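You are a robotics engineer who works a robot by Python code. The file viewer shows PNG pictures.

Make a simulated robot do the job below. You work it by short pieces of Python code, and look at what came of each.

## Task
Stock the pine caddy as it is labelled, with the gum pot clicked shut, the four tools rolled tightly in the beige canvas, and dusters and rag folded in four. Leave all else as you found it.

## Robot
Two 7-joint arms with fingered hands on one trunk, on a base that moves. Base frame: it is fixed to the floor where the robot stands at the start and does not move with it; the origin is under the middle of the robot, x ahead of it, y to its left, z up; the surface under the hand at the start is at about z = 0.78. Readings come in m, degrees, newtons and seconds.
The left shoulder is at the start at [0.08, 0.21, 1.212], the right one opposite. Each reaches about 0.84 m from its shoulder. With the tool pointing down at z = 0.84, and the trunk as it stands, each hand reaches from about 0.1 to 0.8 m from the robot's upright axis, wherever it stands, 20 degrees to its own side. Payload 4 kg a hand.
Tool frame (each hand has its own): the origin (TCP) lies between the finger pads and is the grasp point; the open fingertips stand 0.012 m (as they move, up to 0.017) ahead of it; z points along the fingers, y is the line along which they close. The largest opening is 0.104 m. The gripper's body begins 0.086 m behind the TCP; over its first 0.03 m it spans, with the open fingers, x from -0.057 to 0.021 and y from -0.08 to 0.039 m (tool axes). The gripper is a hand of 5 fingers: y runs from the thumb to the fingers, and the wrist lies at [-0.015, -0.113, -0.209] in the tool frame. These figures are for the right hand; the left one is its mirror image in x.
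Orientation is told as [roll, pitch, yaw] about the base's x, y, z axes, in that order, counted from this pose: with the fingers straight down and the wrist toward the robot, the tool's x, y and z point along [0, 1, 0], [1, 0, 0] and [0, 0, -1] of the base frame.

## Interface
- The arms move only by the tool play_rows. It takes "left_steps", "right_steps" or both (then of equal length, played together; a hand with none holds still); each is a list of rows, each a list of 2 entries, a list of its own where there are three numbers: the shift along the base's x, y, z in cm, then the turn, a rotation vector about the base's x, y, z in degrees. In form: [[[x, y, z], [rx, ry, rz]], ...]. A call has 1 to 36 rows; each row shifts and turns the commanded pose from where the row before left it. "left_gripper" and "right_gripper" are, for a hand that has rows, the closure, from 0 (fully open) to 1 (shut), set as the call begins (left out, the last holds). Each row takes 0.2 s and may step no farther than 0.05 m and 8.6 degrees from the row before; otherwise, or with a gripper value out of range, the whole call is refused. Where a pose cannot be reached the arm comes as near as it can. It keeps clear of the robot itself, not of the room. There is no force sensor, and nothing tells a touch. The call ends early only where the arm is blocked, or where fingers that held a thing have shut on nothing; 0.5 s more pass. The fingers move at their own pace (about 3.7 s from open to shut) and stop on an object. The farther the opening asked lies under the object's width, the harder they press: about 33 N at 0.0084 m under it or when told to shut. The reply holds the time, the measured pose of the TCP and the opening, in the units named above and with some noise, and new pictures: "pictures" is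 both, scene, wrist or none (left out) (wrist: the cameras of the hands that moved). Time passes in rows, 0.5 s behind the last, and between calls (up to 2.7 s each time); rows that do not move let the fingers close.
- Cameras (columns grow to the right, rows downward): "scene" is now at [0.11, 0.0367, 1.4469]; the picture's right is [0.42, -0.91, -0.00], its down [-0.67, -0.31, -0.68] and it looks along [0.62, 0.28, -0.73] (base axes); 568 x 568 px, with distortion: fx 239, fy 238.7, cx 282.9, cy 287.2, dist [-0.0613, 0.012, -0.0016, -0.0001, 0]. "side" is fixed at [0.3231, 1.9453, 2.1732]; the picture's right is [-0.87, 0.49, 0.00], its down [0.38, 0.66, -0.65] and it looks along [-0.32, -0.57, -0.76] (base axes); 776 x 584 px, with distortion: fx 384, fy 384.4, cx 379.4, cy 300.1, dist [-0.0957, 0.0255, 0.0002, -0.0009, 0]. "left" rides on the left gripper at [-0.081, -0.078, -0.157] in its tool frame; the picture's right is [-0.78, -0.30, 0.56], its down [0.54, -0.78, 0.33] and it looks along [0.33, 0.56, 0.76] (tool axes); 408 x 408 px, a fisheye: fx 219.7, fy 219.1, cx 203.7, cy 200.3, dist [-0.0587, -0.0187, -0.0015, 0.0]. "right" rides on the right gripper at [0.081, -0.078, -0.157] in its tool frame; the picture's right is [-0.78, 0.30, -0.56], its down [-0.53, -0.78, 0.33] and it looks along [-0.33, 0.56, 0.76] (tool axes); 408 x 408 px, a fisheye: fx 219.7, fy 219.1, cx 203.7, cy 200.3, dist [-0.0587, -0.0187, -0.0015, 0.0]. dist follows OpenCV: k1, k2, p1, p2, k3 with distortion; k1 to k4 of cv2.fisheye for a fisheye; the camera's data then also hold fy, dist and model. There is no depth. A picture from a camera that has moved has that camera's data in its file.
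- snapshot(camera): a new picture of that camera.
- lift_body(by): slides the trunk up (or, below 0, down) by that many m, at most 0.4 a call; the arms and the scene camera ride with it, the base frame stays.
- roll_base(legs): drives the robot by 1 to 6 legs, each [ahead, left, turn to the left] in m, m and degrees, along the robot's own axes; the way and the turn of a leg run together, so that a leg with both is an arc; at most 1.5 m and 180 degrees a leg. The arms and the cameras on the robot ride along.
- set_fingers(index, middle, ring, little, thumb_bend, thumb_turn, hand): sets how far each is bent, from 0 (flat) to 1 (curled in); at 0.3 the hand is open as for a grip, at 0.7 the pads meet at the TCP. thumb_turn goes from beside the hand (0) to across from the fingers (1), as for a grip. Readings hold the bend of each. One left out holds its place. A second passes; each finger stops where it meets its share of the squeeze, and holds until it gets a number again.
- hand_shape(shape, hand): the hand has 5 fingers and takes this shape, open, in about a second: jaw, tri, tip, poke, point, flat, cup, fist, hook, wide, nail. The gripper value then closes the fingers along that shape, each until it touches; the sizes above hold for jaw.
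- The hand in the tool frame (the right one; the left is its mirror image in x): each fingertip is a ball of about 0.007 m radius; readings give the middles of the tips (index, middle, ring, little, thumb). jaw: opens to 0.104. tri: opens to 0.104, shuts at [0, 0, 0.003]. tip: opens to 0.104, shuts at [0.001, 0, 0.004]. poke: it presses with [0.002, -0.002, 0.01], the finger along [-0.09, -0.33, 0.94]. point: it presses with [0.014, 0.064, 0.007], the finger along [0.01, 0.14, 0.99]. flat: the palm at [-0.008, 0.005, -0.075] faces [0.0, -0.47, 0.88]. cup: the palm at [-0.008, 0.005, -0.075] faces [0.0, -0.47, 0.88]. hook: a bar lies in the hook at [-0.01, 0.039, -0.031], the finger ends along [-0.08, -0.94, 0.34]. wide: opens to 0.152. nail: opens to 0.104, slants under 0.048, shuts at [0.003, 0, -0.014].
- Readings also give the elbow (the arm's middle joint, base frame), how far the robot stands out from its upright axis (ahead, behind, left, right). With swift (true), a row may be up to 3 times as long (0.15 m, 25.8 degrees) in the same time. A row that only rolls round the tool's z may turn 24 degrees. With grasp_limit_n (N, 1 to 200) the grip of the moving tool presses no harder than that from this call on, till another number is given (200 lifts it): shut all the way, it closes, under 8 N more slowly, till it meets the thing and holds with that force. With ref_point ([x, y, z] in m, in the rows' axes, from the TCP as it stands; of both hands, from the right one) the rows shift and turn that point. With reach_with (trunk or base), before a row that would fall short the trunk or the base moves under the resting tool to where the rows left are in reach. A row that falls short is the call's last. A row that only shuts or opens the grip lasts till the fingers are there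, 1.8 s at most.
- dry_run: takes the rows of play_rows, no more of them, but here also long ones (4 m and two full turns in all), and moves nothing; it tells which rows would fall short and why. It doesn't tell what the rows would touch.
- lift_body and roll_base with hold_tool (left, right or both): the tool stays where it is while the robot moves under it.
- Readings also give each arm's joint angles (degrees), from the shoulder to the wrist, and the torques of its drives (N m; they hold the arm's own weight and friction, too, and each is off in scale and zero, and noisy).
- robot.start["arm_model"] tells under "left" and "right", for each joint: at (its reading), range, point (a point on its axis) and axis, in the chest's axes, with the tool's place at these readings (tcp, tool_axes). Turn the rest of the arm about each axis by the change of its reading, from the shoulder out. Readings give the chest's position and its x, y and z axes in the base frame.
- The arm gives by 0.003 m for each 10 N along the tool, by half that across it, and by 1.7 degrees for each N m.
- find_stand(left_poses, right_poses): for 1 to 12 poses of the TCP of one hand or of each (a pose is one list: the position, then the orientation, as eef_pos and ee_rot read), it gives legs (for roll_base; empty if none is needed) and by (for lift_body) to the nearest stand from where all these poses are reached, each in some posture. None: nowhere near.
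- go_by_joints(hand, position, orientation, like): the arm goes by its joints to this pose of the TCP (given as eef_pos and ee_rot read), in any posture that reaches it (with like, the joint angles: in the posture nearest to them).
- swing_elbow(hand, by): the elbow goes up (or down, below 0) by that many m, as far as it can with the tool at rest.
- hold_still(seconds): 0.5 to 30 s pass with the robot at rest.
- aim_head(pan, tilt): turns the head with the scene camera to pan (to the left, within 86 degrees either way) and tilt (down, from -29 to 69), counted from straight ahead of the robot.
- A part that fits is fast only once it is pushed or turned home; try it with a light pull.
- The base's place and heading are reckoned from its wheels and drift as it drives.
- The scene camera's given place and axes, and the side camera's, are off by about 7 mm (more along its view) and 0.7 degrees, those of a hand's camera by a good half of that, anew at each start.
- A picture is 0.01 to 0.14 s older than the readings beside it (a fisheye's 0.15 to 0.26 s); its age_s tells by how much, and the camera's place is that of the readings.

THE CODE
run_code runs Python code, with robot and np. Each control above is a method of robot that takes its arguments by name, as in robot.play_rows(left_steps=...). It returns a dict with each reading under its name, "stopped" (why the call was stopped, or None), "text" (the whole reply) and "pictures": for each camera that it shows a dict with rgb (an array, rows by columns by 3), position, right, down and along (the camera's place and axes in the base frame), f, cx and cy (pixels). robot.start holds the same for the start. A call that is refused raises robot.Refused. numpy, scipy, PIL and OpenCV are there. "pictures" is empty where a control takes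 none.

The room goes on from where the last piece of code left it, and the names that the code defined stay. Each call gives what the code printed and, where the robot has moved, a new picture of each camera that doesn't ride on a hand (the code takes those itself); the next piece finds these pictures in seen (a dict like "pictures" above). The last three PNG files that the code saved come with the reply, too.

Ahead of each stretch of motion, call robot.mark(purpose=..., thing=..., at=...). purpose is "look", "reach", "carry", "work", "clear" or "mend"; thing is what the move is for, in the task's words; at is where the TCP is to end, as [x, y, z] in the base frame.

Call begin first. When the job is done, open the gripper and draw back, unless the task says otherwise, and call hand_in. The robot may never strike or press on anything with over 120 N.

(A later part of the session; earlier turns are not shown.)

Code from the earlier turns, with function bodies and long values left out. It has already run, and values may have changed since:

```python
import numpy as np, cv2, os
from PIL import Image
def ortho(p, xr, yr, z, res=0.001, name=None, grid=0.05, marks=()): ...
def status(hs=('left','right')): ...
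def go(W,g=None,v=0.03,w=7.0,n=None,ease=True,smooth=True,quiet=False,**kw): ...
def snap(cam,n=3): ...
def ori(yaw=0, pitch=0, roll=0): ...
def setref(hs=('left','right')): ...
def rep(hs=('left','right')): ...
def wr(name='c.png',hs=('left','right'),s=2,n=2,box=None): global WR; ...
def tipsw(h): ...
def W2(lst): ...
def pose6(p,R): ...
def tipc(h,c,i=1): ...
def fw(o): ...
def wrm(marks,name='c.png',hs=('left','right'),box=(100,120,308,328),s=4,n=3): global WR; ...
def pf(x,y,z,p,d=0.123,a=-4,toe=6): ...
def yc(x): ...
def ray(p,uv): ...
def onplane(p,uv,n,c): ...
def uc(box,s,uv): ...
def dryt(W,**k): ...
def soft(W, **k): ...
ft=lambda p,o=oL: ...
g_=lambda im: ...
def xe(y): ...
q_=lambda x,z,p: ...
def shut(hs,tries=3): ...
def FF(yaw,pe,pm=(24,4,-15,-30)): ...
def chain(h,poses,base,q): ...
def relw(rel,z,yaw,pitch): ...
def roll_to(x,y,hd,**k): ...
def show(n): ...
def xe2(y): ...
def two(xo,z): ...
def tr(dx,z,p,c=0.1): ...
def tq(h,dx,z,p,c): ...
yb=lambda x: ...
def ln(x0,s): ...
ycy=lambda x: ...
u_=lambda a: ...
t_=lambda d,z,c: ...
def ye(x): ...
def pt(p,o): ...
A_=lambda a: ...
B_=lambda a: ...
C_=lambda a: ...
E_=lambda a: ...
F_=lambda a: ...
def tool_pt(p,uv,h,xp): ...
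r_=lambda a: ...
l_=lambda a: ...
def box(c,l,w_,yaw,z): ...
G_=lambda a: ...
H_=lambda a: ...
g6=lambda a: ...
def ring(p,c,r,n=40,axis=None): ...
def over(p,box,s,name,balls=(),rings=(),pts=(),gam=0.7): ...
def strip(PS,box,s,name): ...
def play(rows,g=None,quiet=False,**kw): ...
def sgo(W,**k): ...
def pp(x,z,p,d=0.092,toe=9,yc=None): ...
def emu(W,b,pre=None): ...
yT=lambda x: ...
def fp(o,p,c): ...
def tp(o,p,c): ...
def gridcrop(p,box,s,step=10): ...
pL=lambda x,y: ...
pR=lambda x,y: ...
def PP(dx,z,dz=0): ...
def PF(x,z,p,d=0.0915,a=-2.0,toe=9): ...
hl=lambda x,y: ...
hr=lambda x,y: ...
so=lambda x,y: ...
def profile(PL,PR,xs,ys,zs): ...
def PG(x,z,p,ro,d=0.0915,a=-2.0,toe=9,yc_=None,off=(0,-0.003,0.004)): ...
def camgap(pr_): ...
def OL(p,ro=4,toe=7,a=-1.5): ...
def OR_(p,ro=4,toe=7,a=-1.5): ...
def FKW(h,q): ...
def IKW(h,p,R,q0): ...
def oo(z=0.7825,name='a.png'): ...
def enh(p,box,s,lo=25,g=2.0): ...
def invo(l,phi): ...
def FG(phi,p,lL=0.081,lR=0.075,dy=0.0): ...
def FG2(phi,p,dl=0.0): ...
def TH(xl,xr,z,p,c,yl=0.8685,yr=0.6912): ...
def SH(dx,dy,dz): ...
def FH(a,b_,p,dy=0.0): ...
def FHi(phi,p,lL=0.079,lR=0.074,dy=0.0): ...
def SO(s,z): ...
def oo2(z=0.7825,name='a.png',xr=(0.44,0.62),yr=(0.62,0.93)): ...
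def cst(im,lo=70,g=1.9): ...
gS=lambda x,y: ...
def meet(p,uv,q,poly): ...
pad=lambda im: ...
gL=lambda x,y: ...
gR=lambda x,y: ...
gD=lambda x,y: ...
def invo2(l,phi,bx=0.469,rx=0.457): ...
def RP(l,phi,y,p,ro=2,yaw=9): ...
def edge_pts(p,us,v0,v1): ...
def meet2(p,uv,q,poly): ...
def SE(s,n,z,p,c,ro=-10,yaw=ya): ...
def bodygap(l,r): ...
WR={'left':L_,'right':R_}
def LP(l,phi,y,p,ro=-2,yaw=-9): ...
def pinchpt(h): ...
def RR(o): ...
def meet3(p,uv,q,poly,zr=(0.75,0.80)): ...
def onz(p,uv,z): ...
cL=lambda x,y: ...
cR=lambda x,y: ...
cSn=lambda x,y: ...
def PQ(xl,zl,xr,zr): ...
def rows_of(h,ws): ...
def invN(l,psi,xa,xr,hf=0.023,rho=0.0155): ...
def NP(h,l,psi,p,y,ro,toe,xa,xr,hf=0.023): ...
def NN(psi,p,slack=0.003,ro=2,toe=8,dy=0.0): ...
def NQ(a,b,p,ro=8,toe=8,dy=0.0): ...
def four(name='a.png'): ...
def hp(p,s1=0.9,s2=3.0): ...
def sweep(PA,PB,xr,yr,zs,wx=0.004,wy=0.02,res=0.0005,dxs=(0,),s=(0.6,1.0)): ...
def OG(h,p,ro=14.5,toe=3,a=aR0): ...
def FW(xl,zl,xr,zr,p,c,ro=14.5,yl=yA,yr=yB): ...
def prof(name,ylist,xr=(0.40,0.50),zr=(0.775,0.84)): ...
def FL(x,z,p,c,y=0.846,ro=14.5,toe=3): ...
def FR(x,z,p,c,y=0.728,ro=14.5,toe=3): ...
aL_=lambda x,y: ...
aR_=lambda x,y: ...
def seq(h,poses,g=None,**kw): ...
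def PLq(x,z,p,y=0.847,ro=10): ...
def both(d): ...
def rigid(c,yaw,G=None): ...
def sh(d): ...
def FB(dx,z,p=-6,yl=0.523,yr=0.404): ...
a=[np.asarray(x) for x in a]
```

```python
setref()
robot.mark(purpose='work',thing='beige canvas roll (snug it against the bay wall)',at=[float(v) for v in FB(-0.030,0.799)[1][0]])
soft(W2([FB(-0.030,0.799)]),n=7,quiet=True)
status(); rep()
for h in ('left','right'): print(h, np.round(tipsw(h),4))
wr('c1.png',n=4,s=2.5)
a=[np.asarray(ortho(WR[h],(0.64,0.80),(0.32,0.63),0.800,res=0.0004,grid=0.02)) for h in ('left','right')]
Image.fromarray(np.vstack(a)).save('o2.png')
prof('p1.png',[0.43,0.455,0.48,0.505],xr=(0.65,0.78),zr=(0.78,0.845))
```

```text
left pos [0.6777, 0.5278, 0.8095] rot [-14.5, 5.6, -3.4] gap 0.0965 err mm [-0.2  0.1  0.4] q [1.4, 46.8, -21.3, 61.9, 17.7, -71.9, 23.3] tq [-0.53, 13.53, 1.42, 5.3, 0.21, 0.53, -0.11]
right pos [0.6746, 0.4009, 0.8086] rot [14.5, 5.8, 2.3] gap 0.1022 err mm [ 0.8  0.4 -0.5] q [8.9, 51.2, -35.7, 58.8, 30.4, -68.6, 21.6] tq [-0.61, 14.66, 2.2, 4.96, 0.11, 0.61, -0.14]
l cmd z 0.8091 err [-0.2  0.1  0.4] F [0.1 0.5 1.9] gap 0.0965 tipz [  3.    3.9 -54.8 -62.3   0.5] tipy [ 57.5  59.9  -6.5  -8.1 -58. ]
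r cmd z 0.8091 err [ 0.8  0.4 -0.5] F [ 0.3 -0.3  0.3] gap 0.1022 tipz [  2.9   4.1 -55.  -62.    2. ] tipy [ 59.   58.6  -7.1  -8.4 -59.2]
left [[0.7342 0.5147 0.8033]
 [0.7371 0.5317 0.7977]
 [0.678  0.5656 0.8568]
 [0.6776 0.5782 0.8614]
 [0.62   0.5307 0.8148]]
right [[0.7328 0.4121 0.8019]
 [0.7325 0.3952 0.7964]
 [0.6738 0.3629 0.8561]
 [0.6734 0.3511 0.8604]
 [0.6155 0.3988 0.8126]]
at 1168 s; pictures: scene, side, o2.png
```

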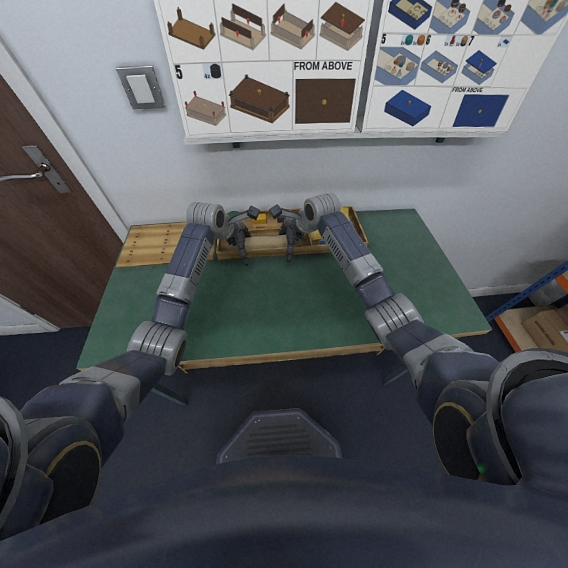

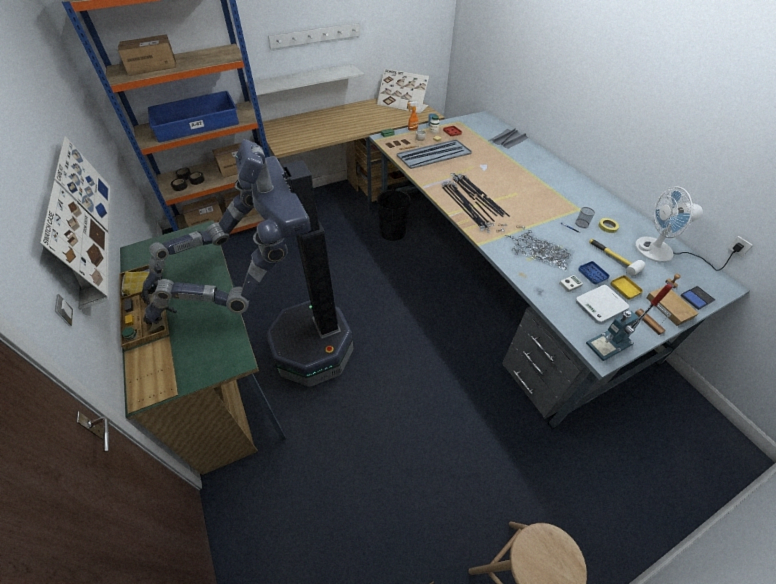

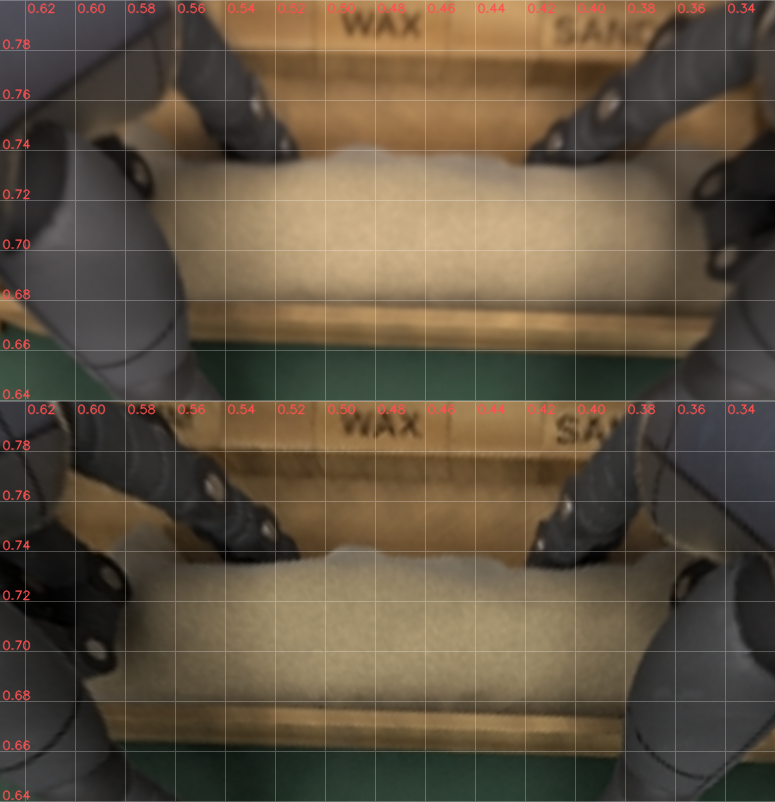

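View /workdir/runs/start0/c1.png

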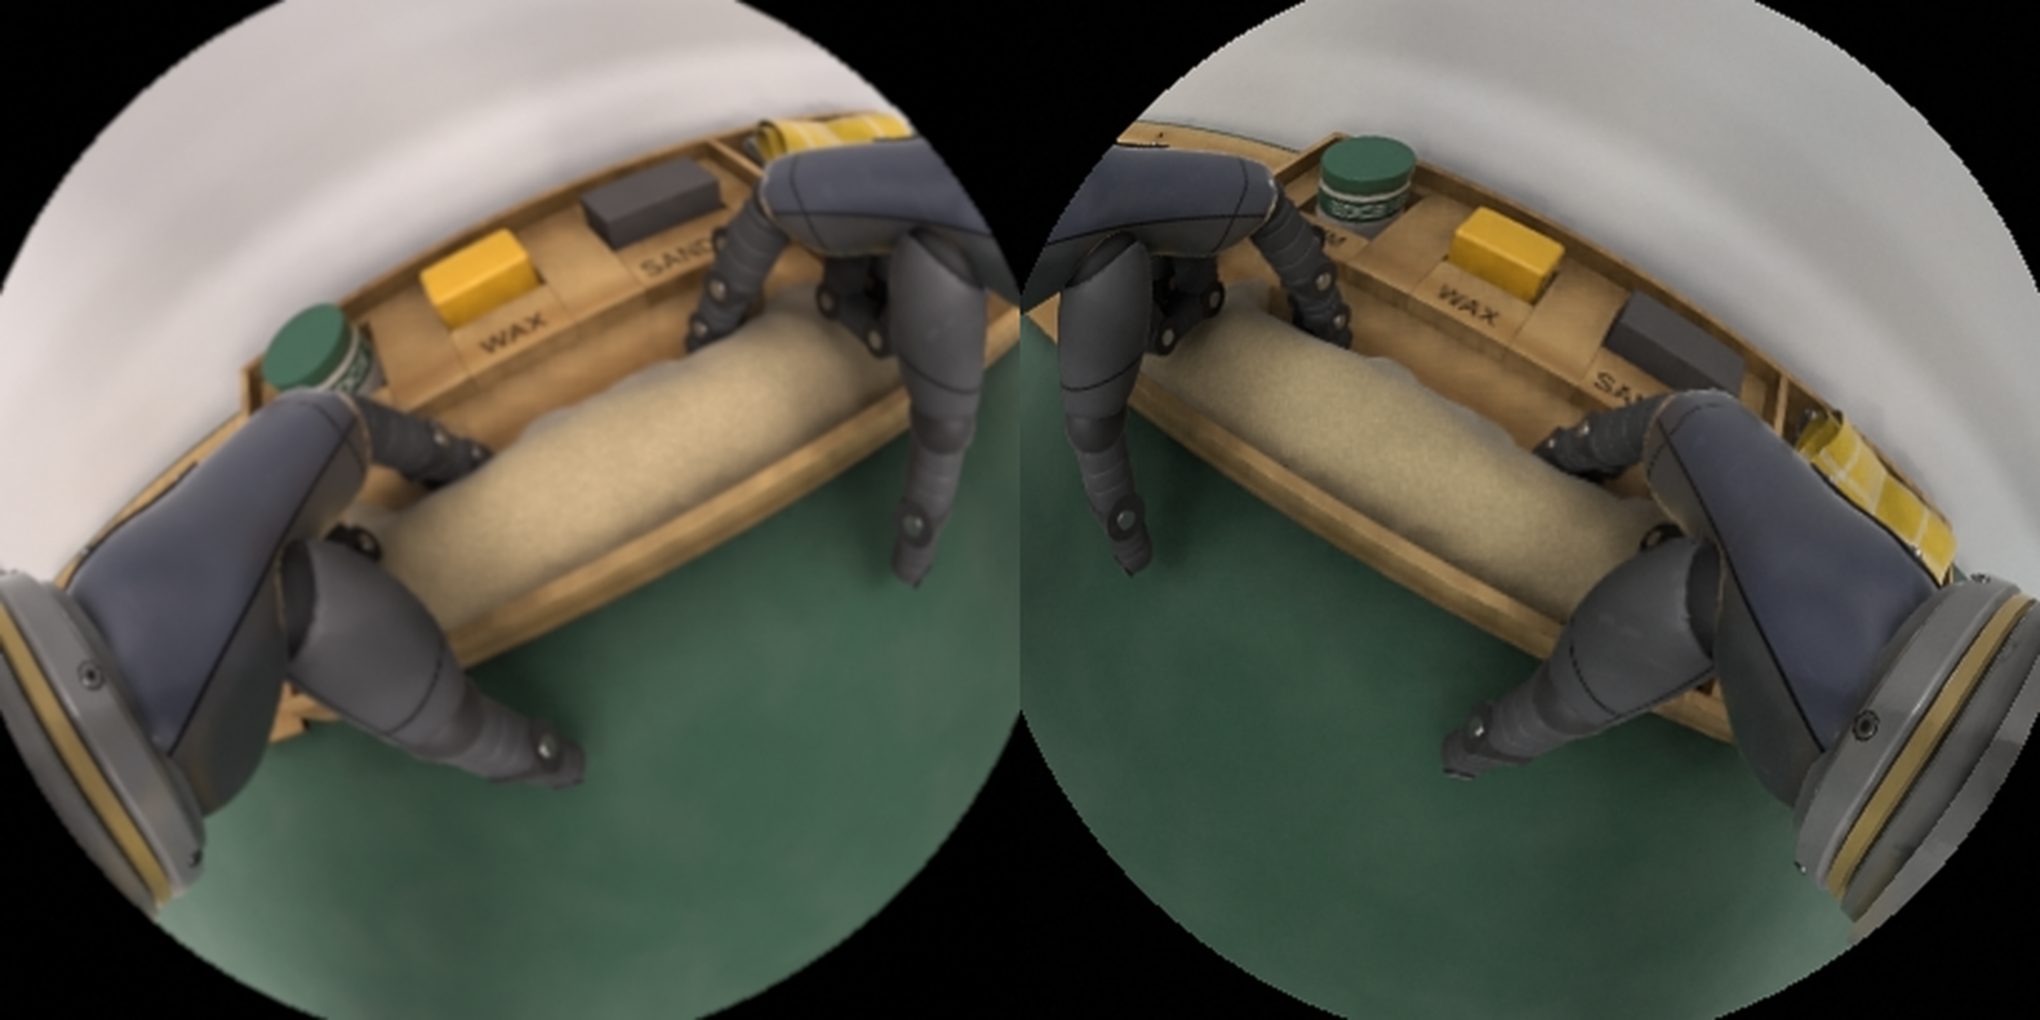

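View /workdir/runs/start0/p1.png

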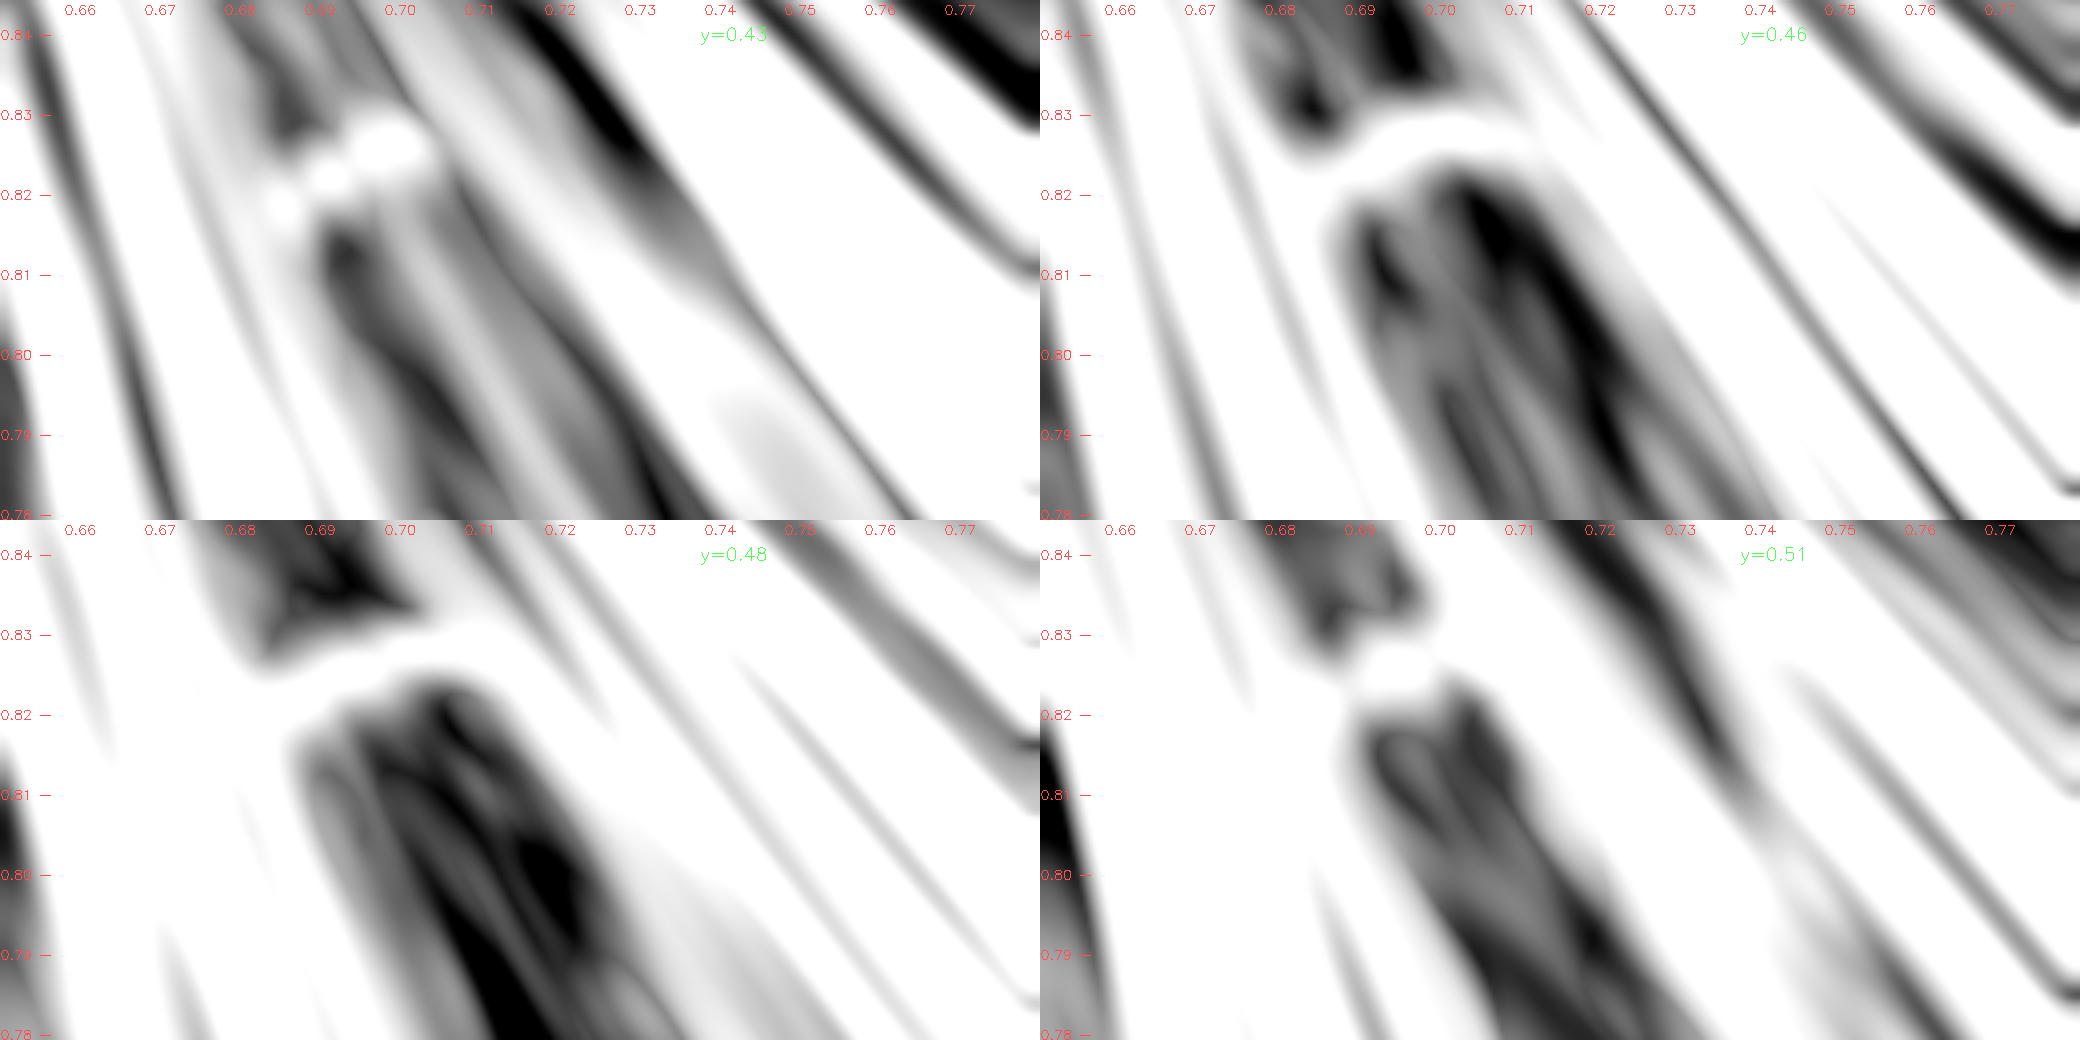

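```python
def FS(dl,dr,z,yl,yr,p=-6):
    return (fp(OG('left',p,a=-0.6),[0.7665+dl,yl,z],0), fp(OG('right',p,a=-0.6),[0.7625+dr,yr,z],0))
L=[FS(-0.027,-0.0275,0.7995,0.530,0.398),FS(-0.026,-0.028,0.7997,0.550,0.382),FS(-0.028,-0.031,0.7997,0.568,0.366)]
print(dryt(W2(L)))
robot.mark(purpose='work',thing='tail of the beige canvas roll (smooth it to the ends)',at=[float(v) for v in L[-1][1][0]])
setref()
soft(W2(L),n=9,quiet=True)
status(); rep()
wr('c1.png',n=4,s=2.5)
a=[np.asarray(ortho(WR[h],(0.64,0.80),(0.32,0.63),0.800,res=0.0004,grid=0.02)) for h in ('left','right')]
Image.fromarray(np.vstack(a)).save('o3.png')
```

```text
every row is in reach
left pos [0.6792, 0.5732, 0.8099] rot [-14.5, 5.7, -3.4] gap 0.095 err mm [-0.7  0.5  0.1] q [6.4, 45.5, -19.8, 63.9, 19.8, -73.4, 17.4] tq [-0.06, 13.74, 1.63, 6.14, 0.15, 0.77, -0.04]
right pos [0.6735, 0.3629, 0.8094] rot [14.5, 5.8, 2.4] gap 0.1022 err mm [ 0.7  0.4 -0.4] q [13.9, 51.0, -36.2, 59.8, 33.3, -69.3, 17.3] tq [0.09, 14.7, 2.51, 5.17, 0.13, 0.71, -0.09]
l cmd z 0.8098 err [-0.7  0.5  0.1] F [-0.6 -0.3 -0.9] gap 0.095 tipz [  2.8   3.8 -54.8 -62.3   0.5] tipy [ 57.8  58.6  -6.5  -8.1 -58. ]
r cmd z 0.8098 err [ 0.7  0.4 -0.4] F [-0.1  0.4 -0.5] gap 0.1022 tipz [  2.9   4.1 -55.  -62.    2. ] tipy [ 59.   58.6  -7.1  -8.4 -59.2]
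at 1179 s; pictures: scene, side, o3.png
```

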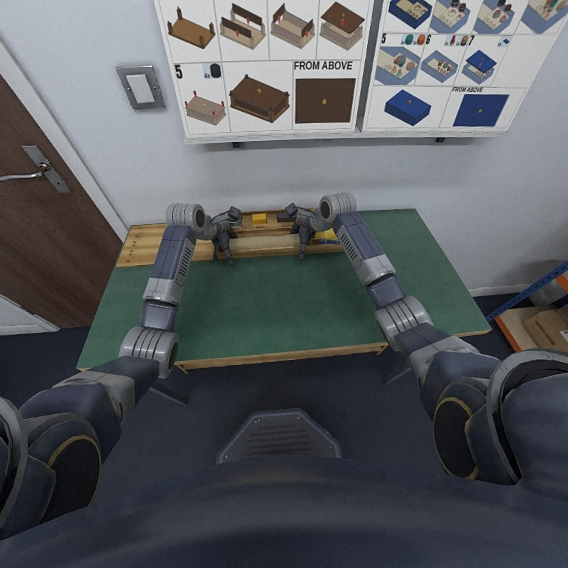

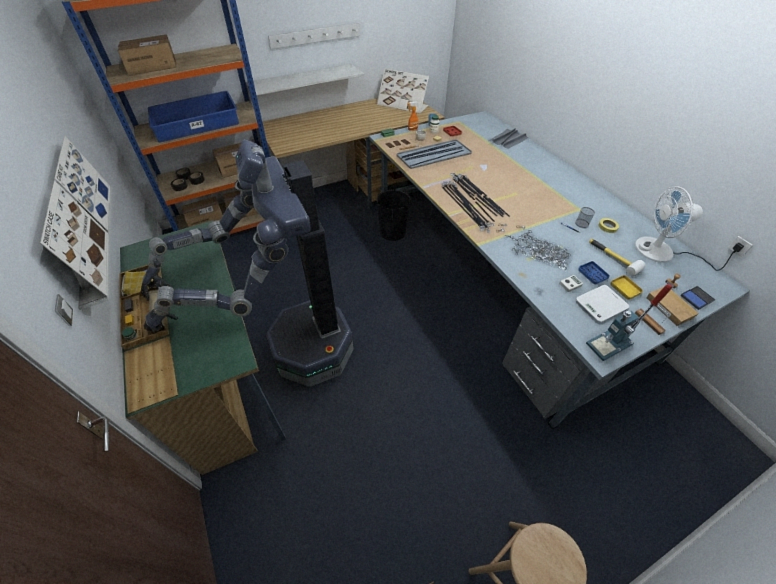

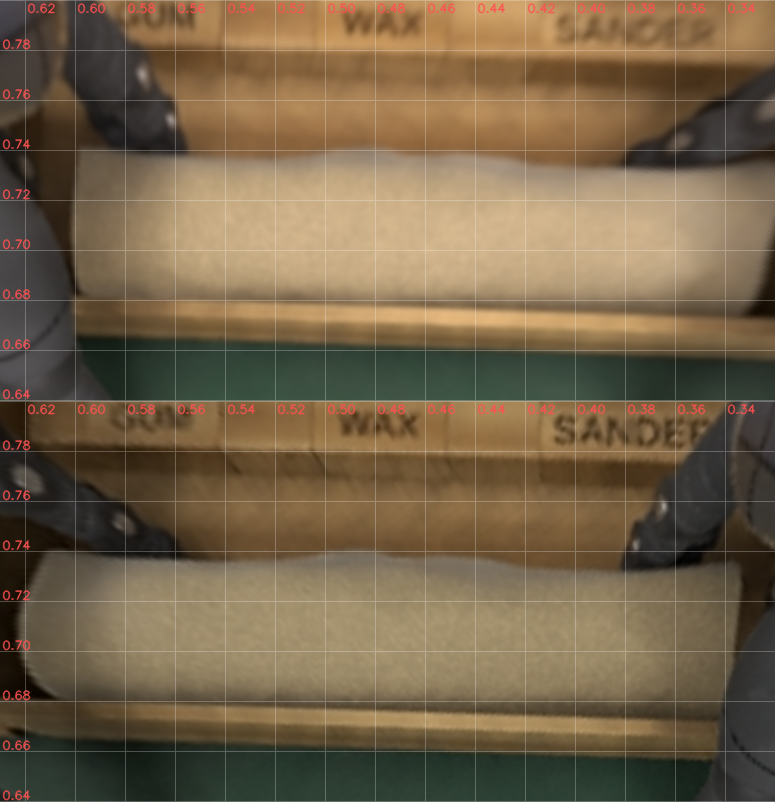

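View /workdir/runs/start0/c1.png

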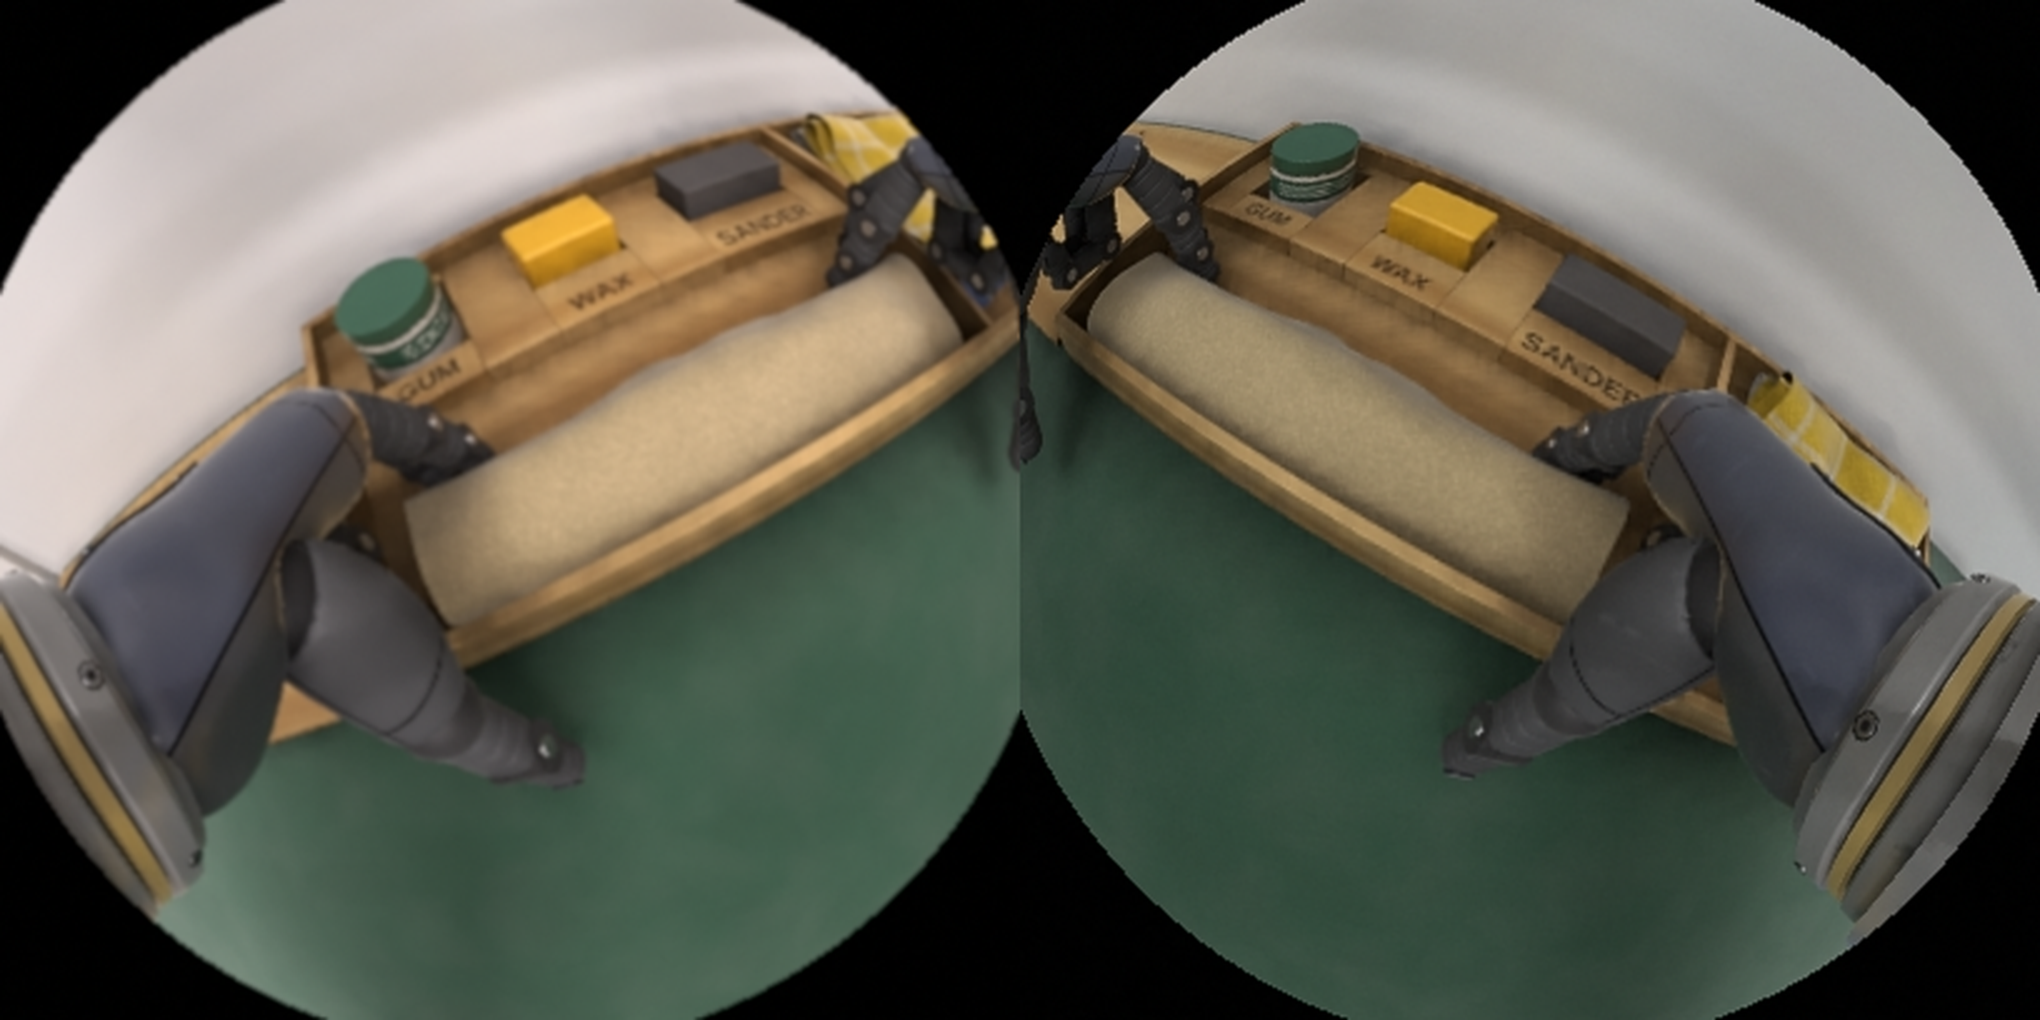

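```python
L=[FS(-0.021,-0.024,0.8005,0.568,0.366),FS(-0.013,-0.015,0.808,0.568,0.366),FS(-0.011,-0.012,0.835,0.567,0.367),FS(-0.012,-0.012,0.875,0.565,0.368,p=0)]
robot.mark(purpose='clear',thing='beige canvas roll',at=[float(v) for v in L[-1][1][0]])
soft(W2(L),n=10,quiet=True)
status()
wr('c1.png',n=4,s=2.5)
a=[np.asarray(ortho(WR[h],(0.64,0.88),(0.30,0.63),0.800,res=0.0004,grid=0.02)) for h in ('left','right')]
Image.fromarray(np.vstack(a)).save('o4.png')
```

```text
left pos [0.6947, 0.5704, 0.8785] rot [-14.3, -0.1, -3.4] gap 0.095 err mm [-0.5  0.7 -0.4] q [6.9, 50.1, -20.4, 68.8, 19.9, -76.5, 19.2] tq [-0.51, 14.8, 1.75, 5.38, 0.11, 0.97, 0.01]
right pos [0.6918, 0.3647, 0.8786] rot [14.4, 0.3, 2.3] gap 0.1022 err mm [ 0.7  0.2 -0.3] q [13.5, 55.6, -34.2, 63.9, 32.9, -72.2, 18.8] tq [-0.16, 15.29, 2.81, 4.7, 0.12, 0.83, -0.05]
at 1189 s; pictures: scene, side, o4.png
```

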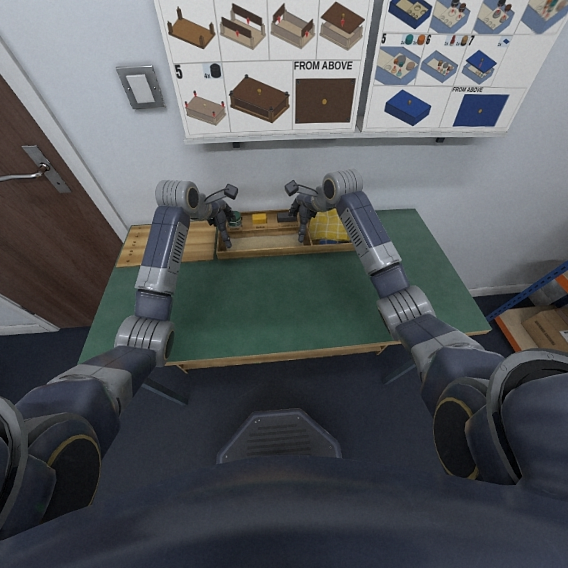

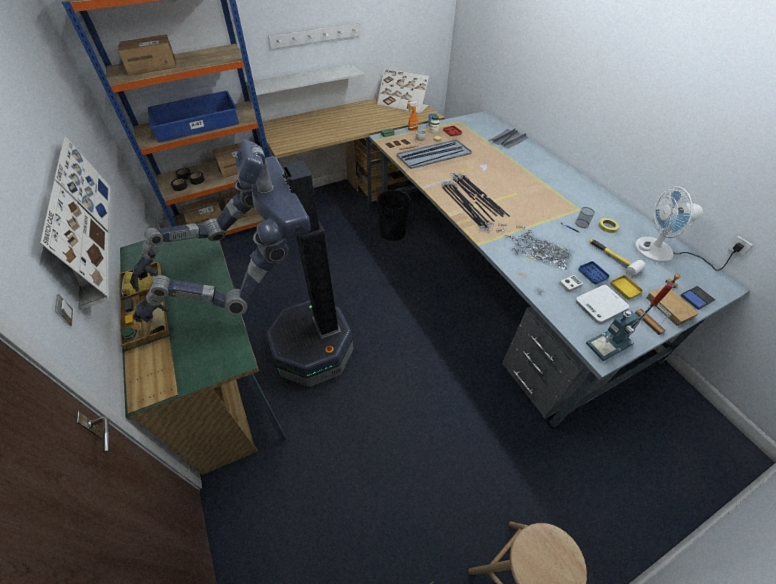

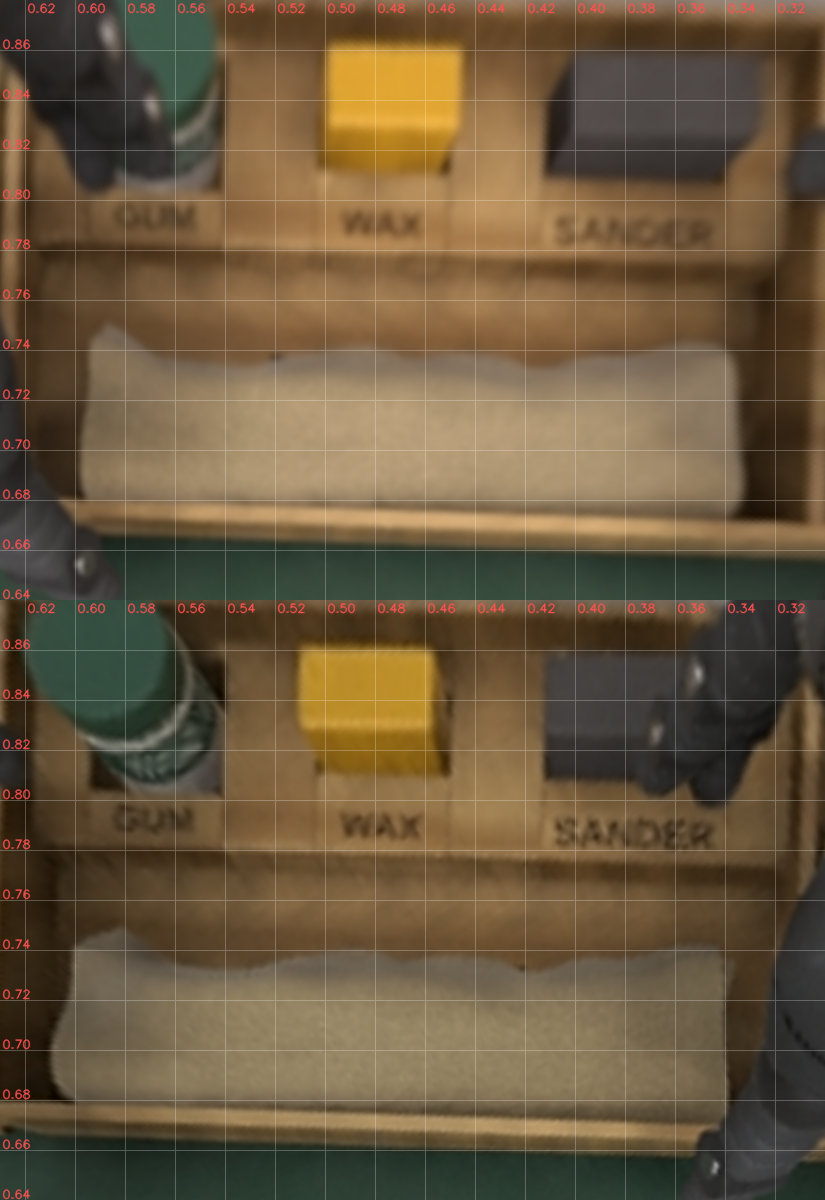

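View /workdir/runs/start0/c1.png

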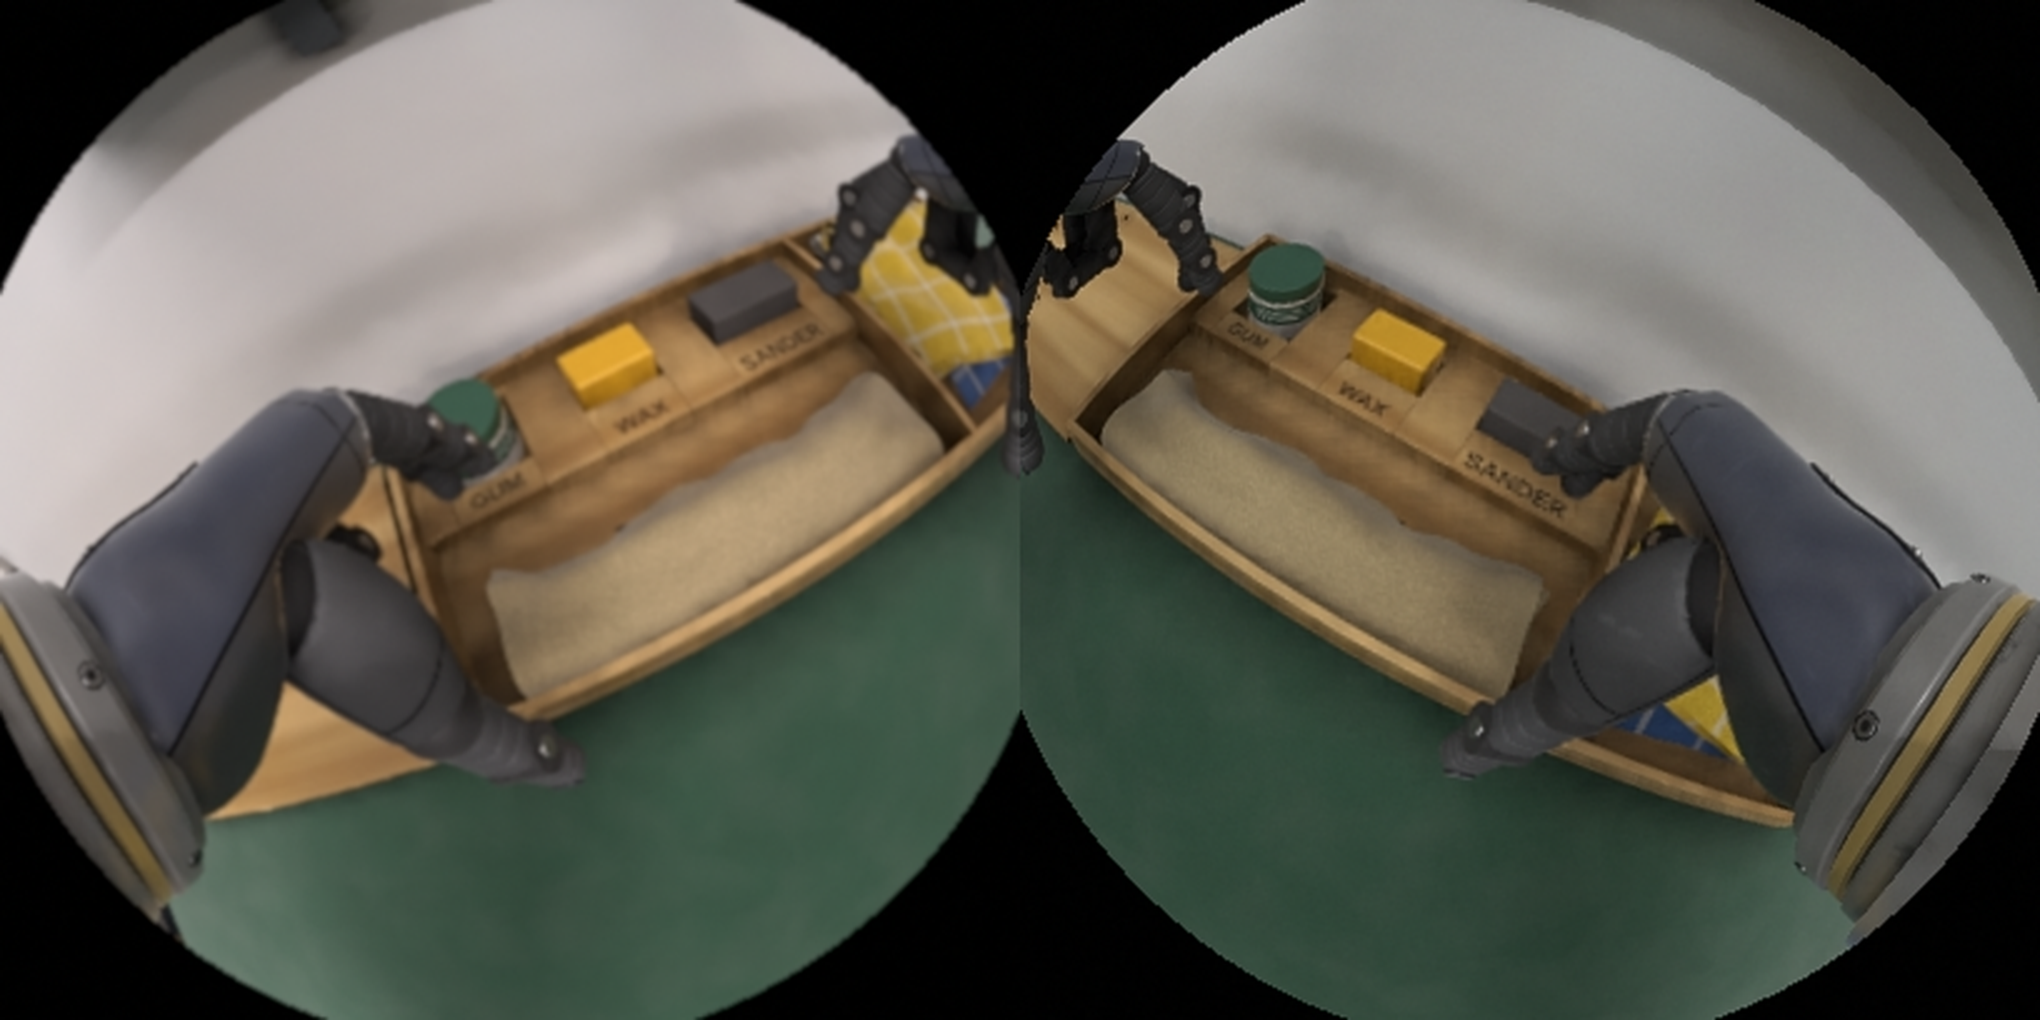

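```python
Wl=[(np.array([0.64,0.59,0.905]),ori(-3,6,-10)),(np.array([0.50,0.66,0.93]),ori(-3,15,0))]
Wr=[(np.array([0.635,0.345,0.905]),ori(0,6,10)),(np.array([0.49,0.28,0.93]),ori(-3,15,0))]
W={'left':Wl,'right':Wr}
d=dryt(W); print(d)
if 'every row is in reach' in str(d):
    robot.mark(purpose='clear',thing='pine caddy',at=[0.49,0.28,0.93])
    go(W,quiet=True)
    status()
    wr('c1.png',n=4,s=2.5)
    p=snap('scene',5)
    Image.fromarray(np.asarray(ortho(p,(0.60,0.92),(0.05,0.70),0.805,res=0.0005,grid=0.05))).save('o5.png')
```

```text
every row is in reach
left pos [0.4992, 0.6604, 0.9298] rot [-0.2, -14.9, -3.1] gap 0.0947 err mm [-0.8  0.4 -0.2] q [21.2, 18.2, -26.1, 129.2, 2.0, -93.8, 8.8] tq [-0.41, 6.72, 0.89, 3.87, -0.04, 1.02, 0.04]
right pos [0.4906, 0.2806, 0.9291] rot [-0.1, -15.0, -3.1] gap 0.1022 err mm [ 0.6  0.6 -0.9] q [40.4, 24.6, -45.9, 126.8, 8.4, -91.6, 15.6] tq [-0.5, 7.03, 1.54, 3.26, -0.18, 0.94, -0.02]
at 1205 s; pictures: scene, side, o5.png
```

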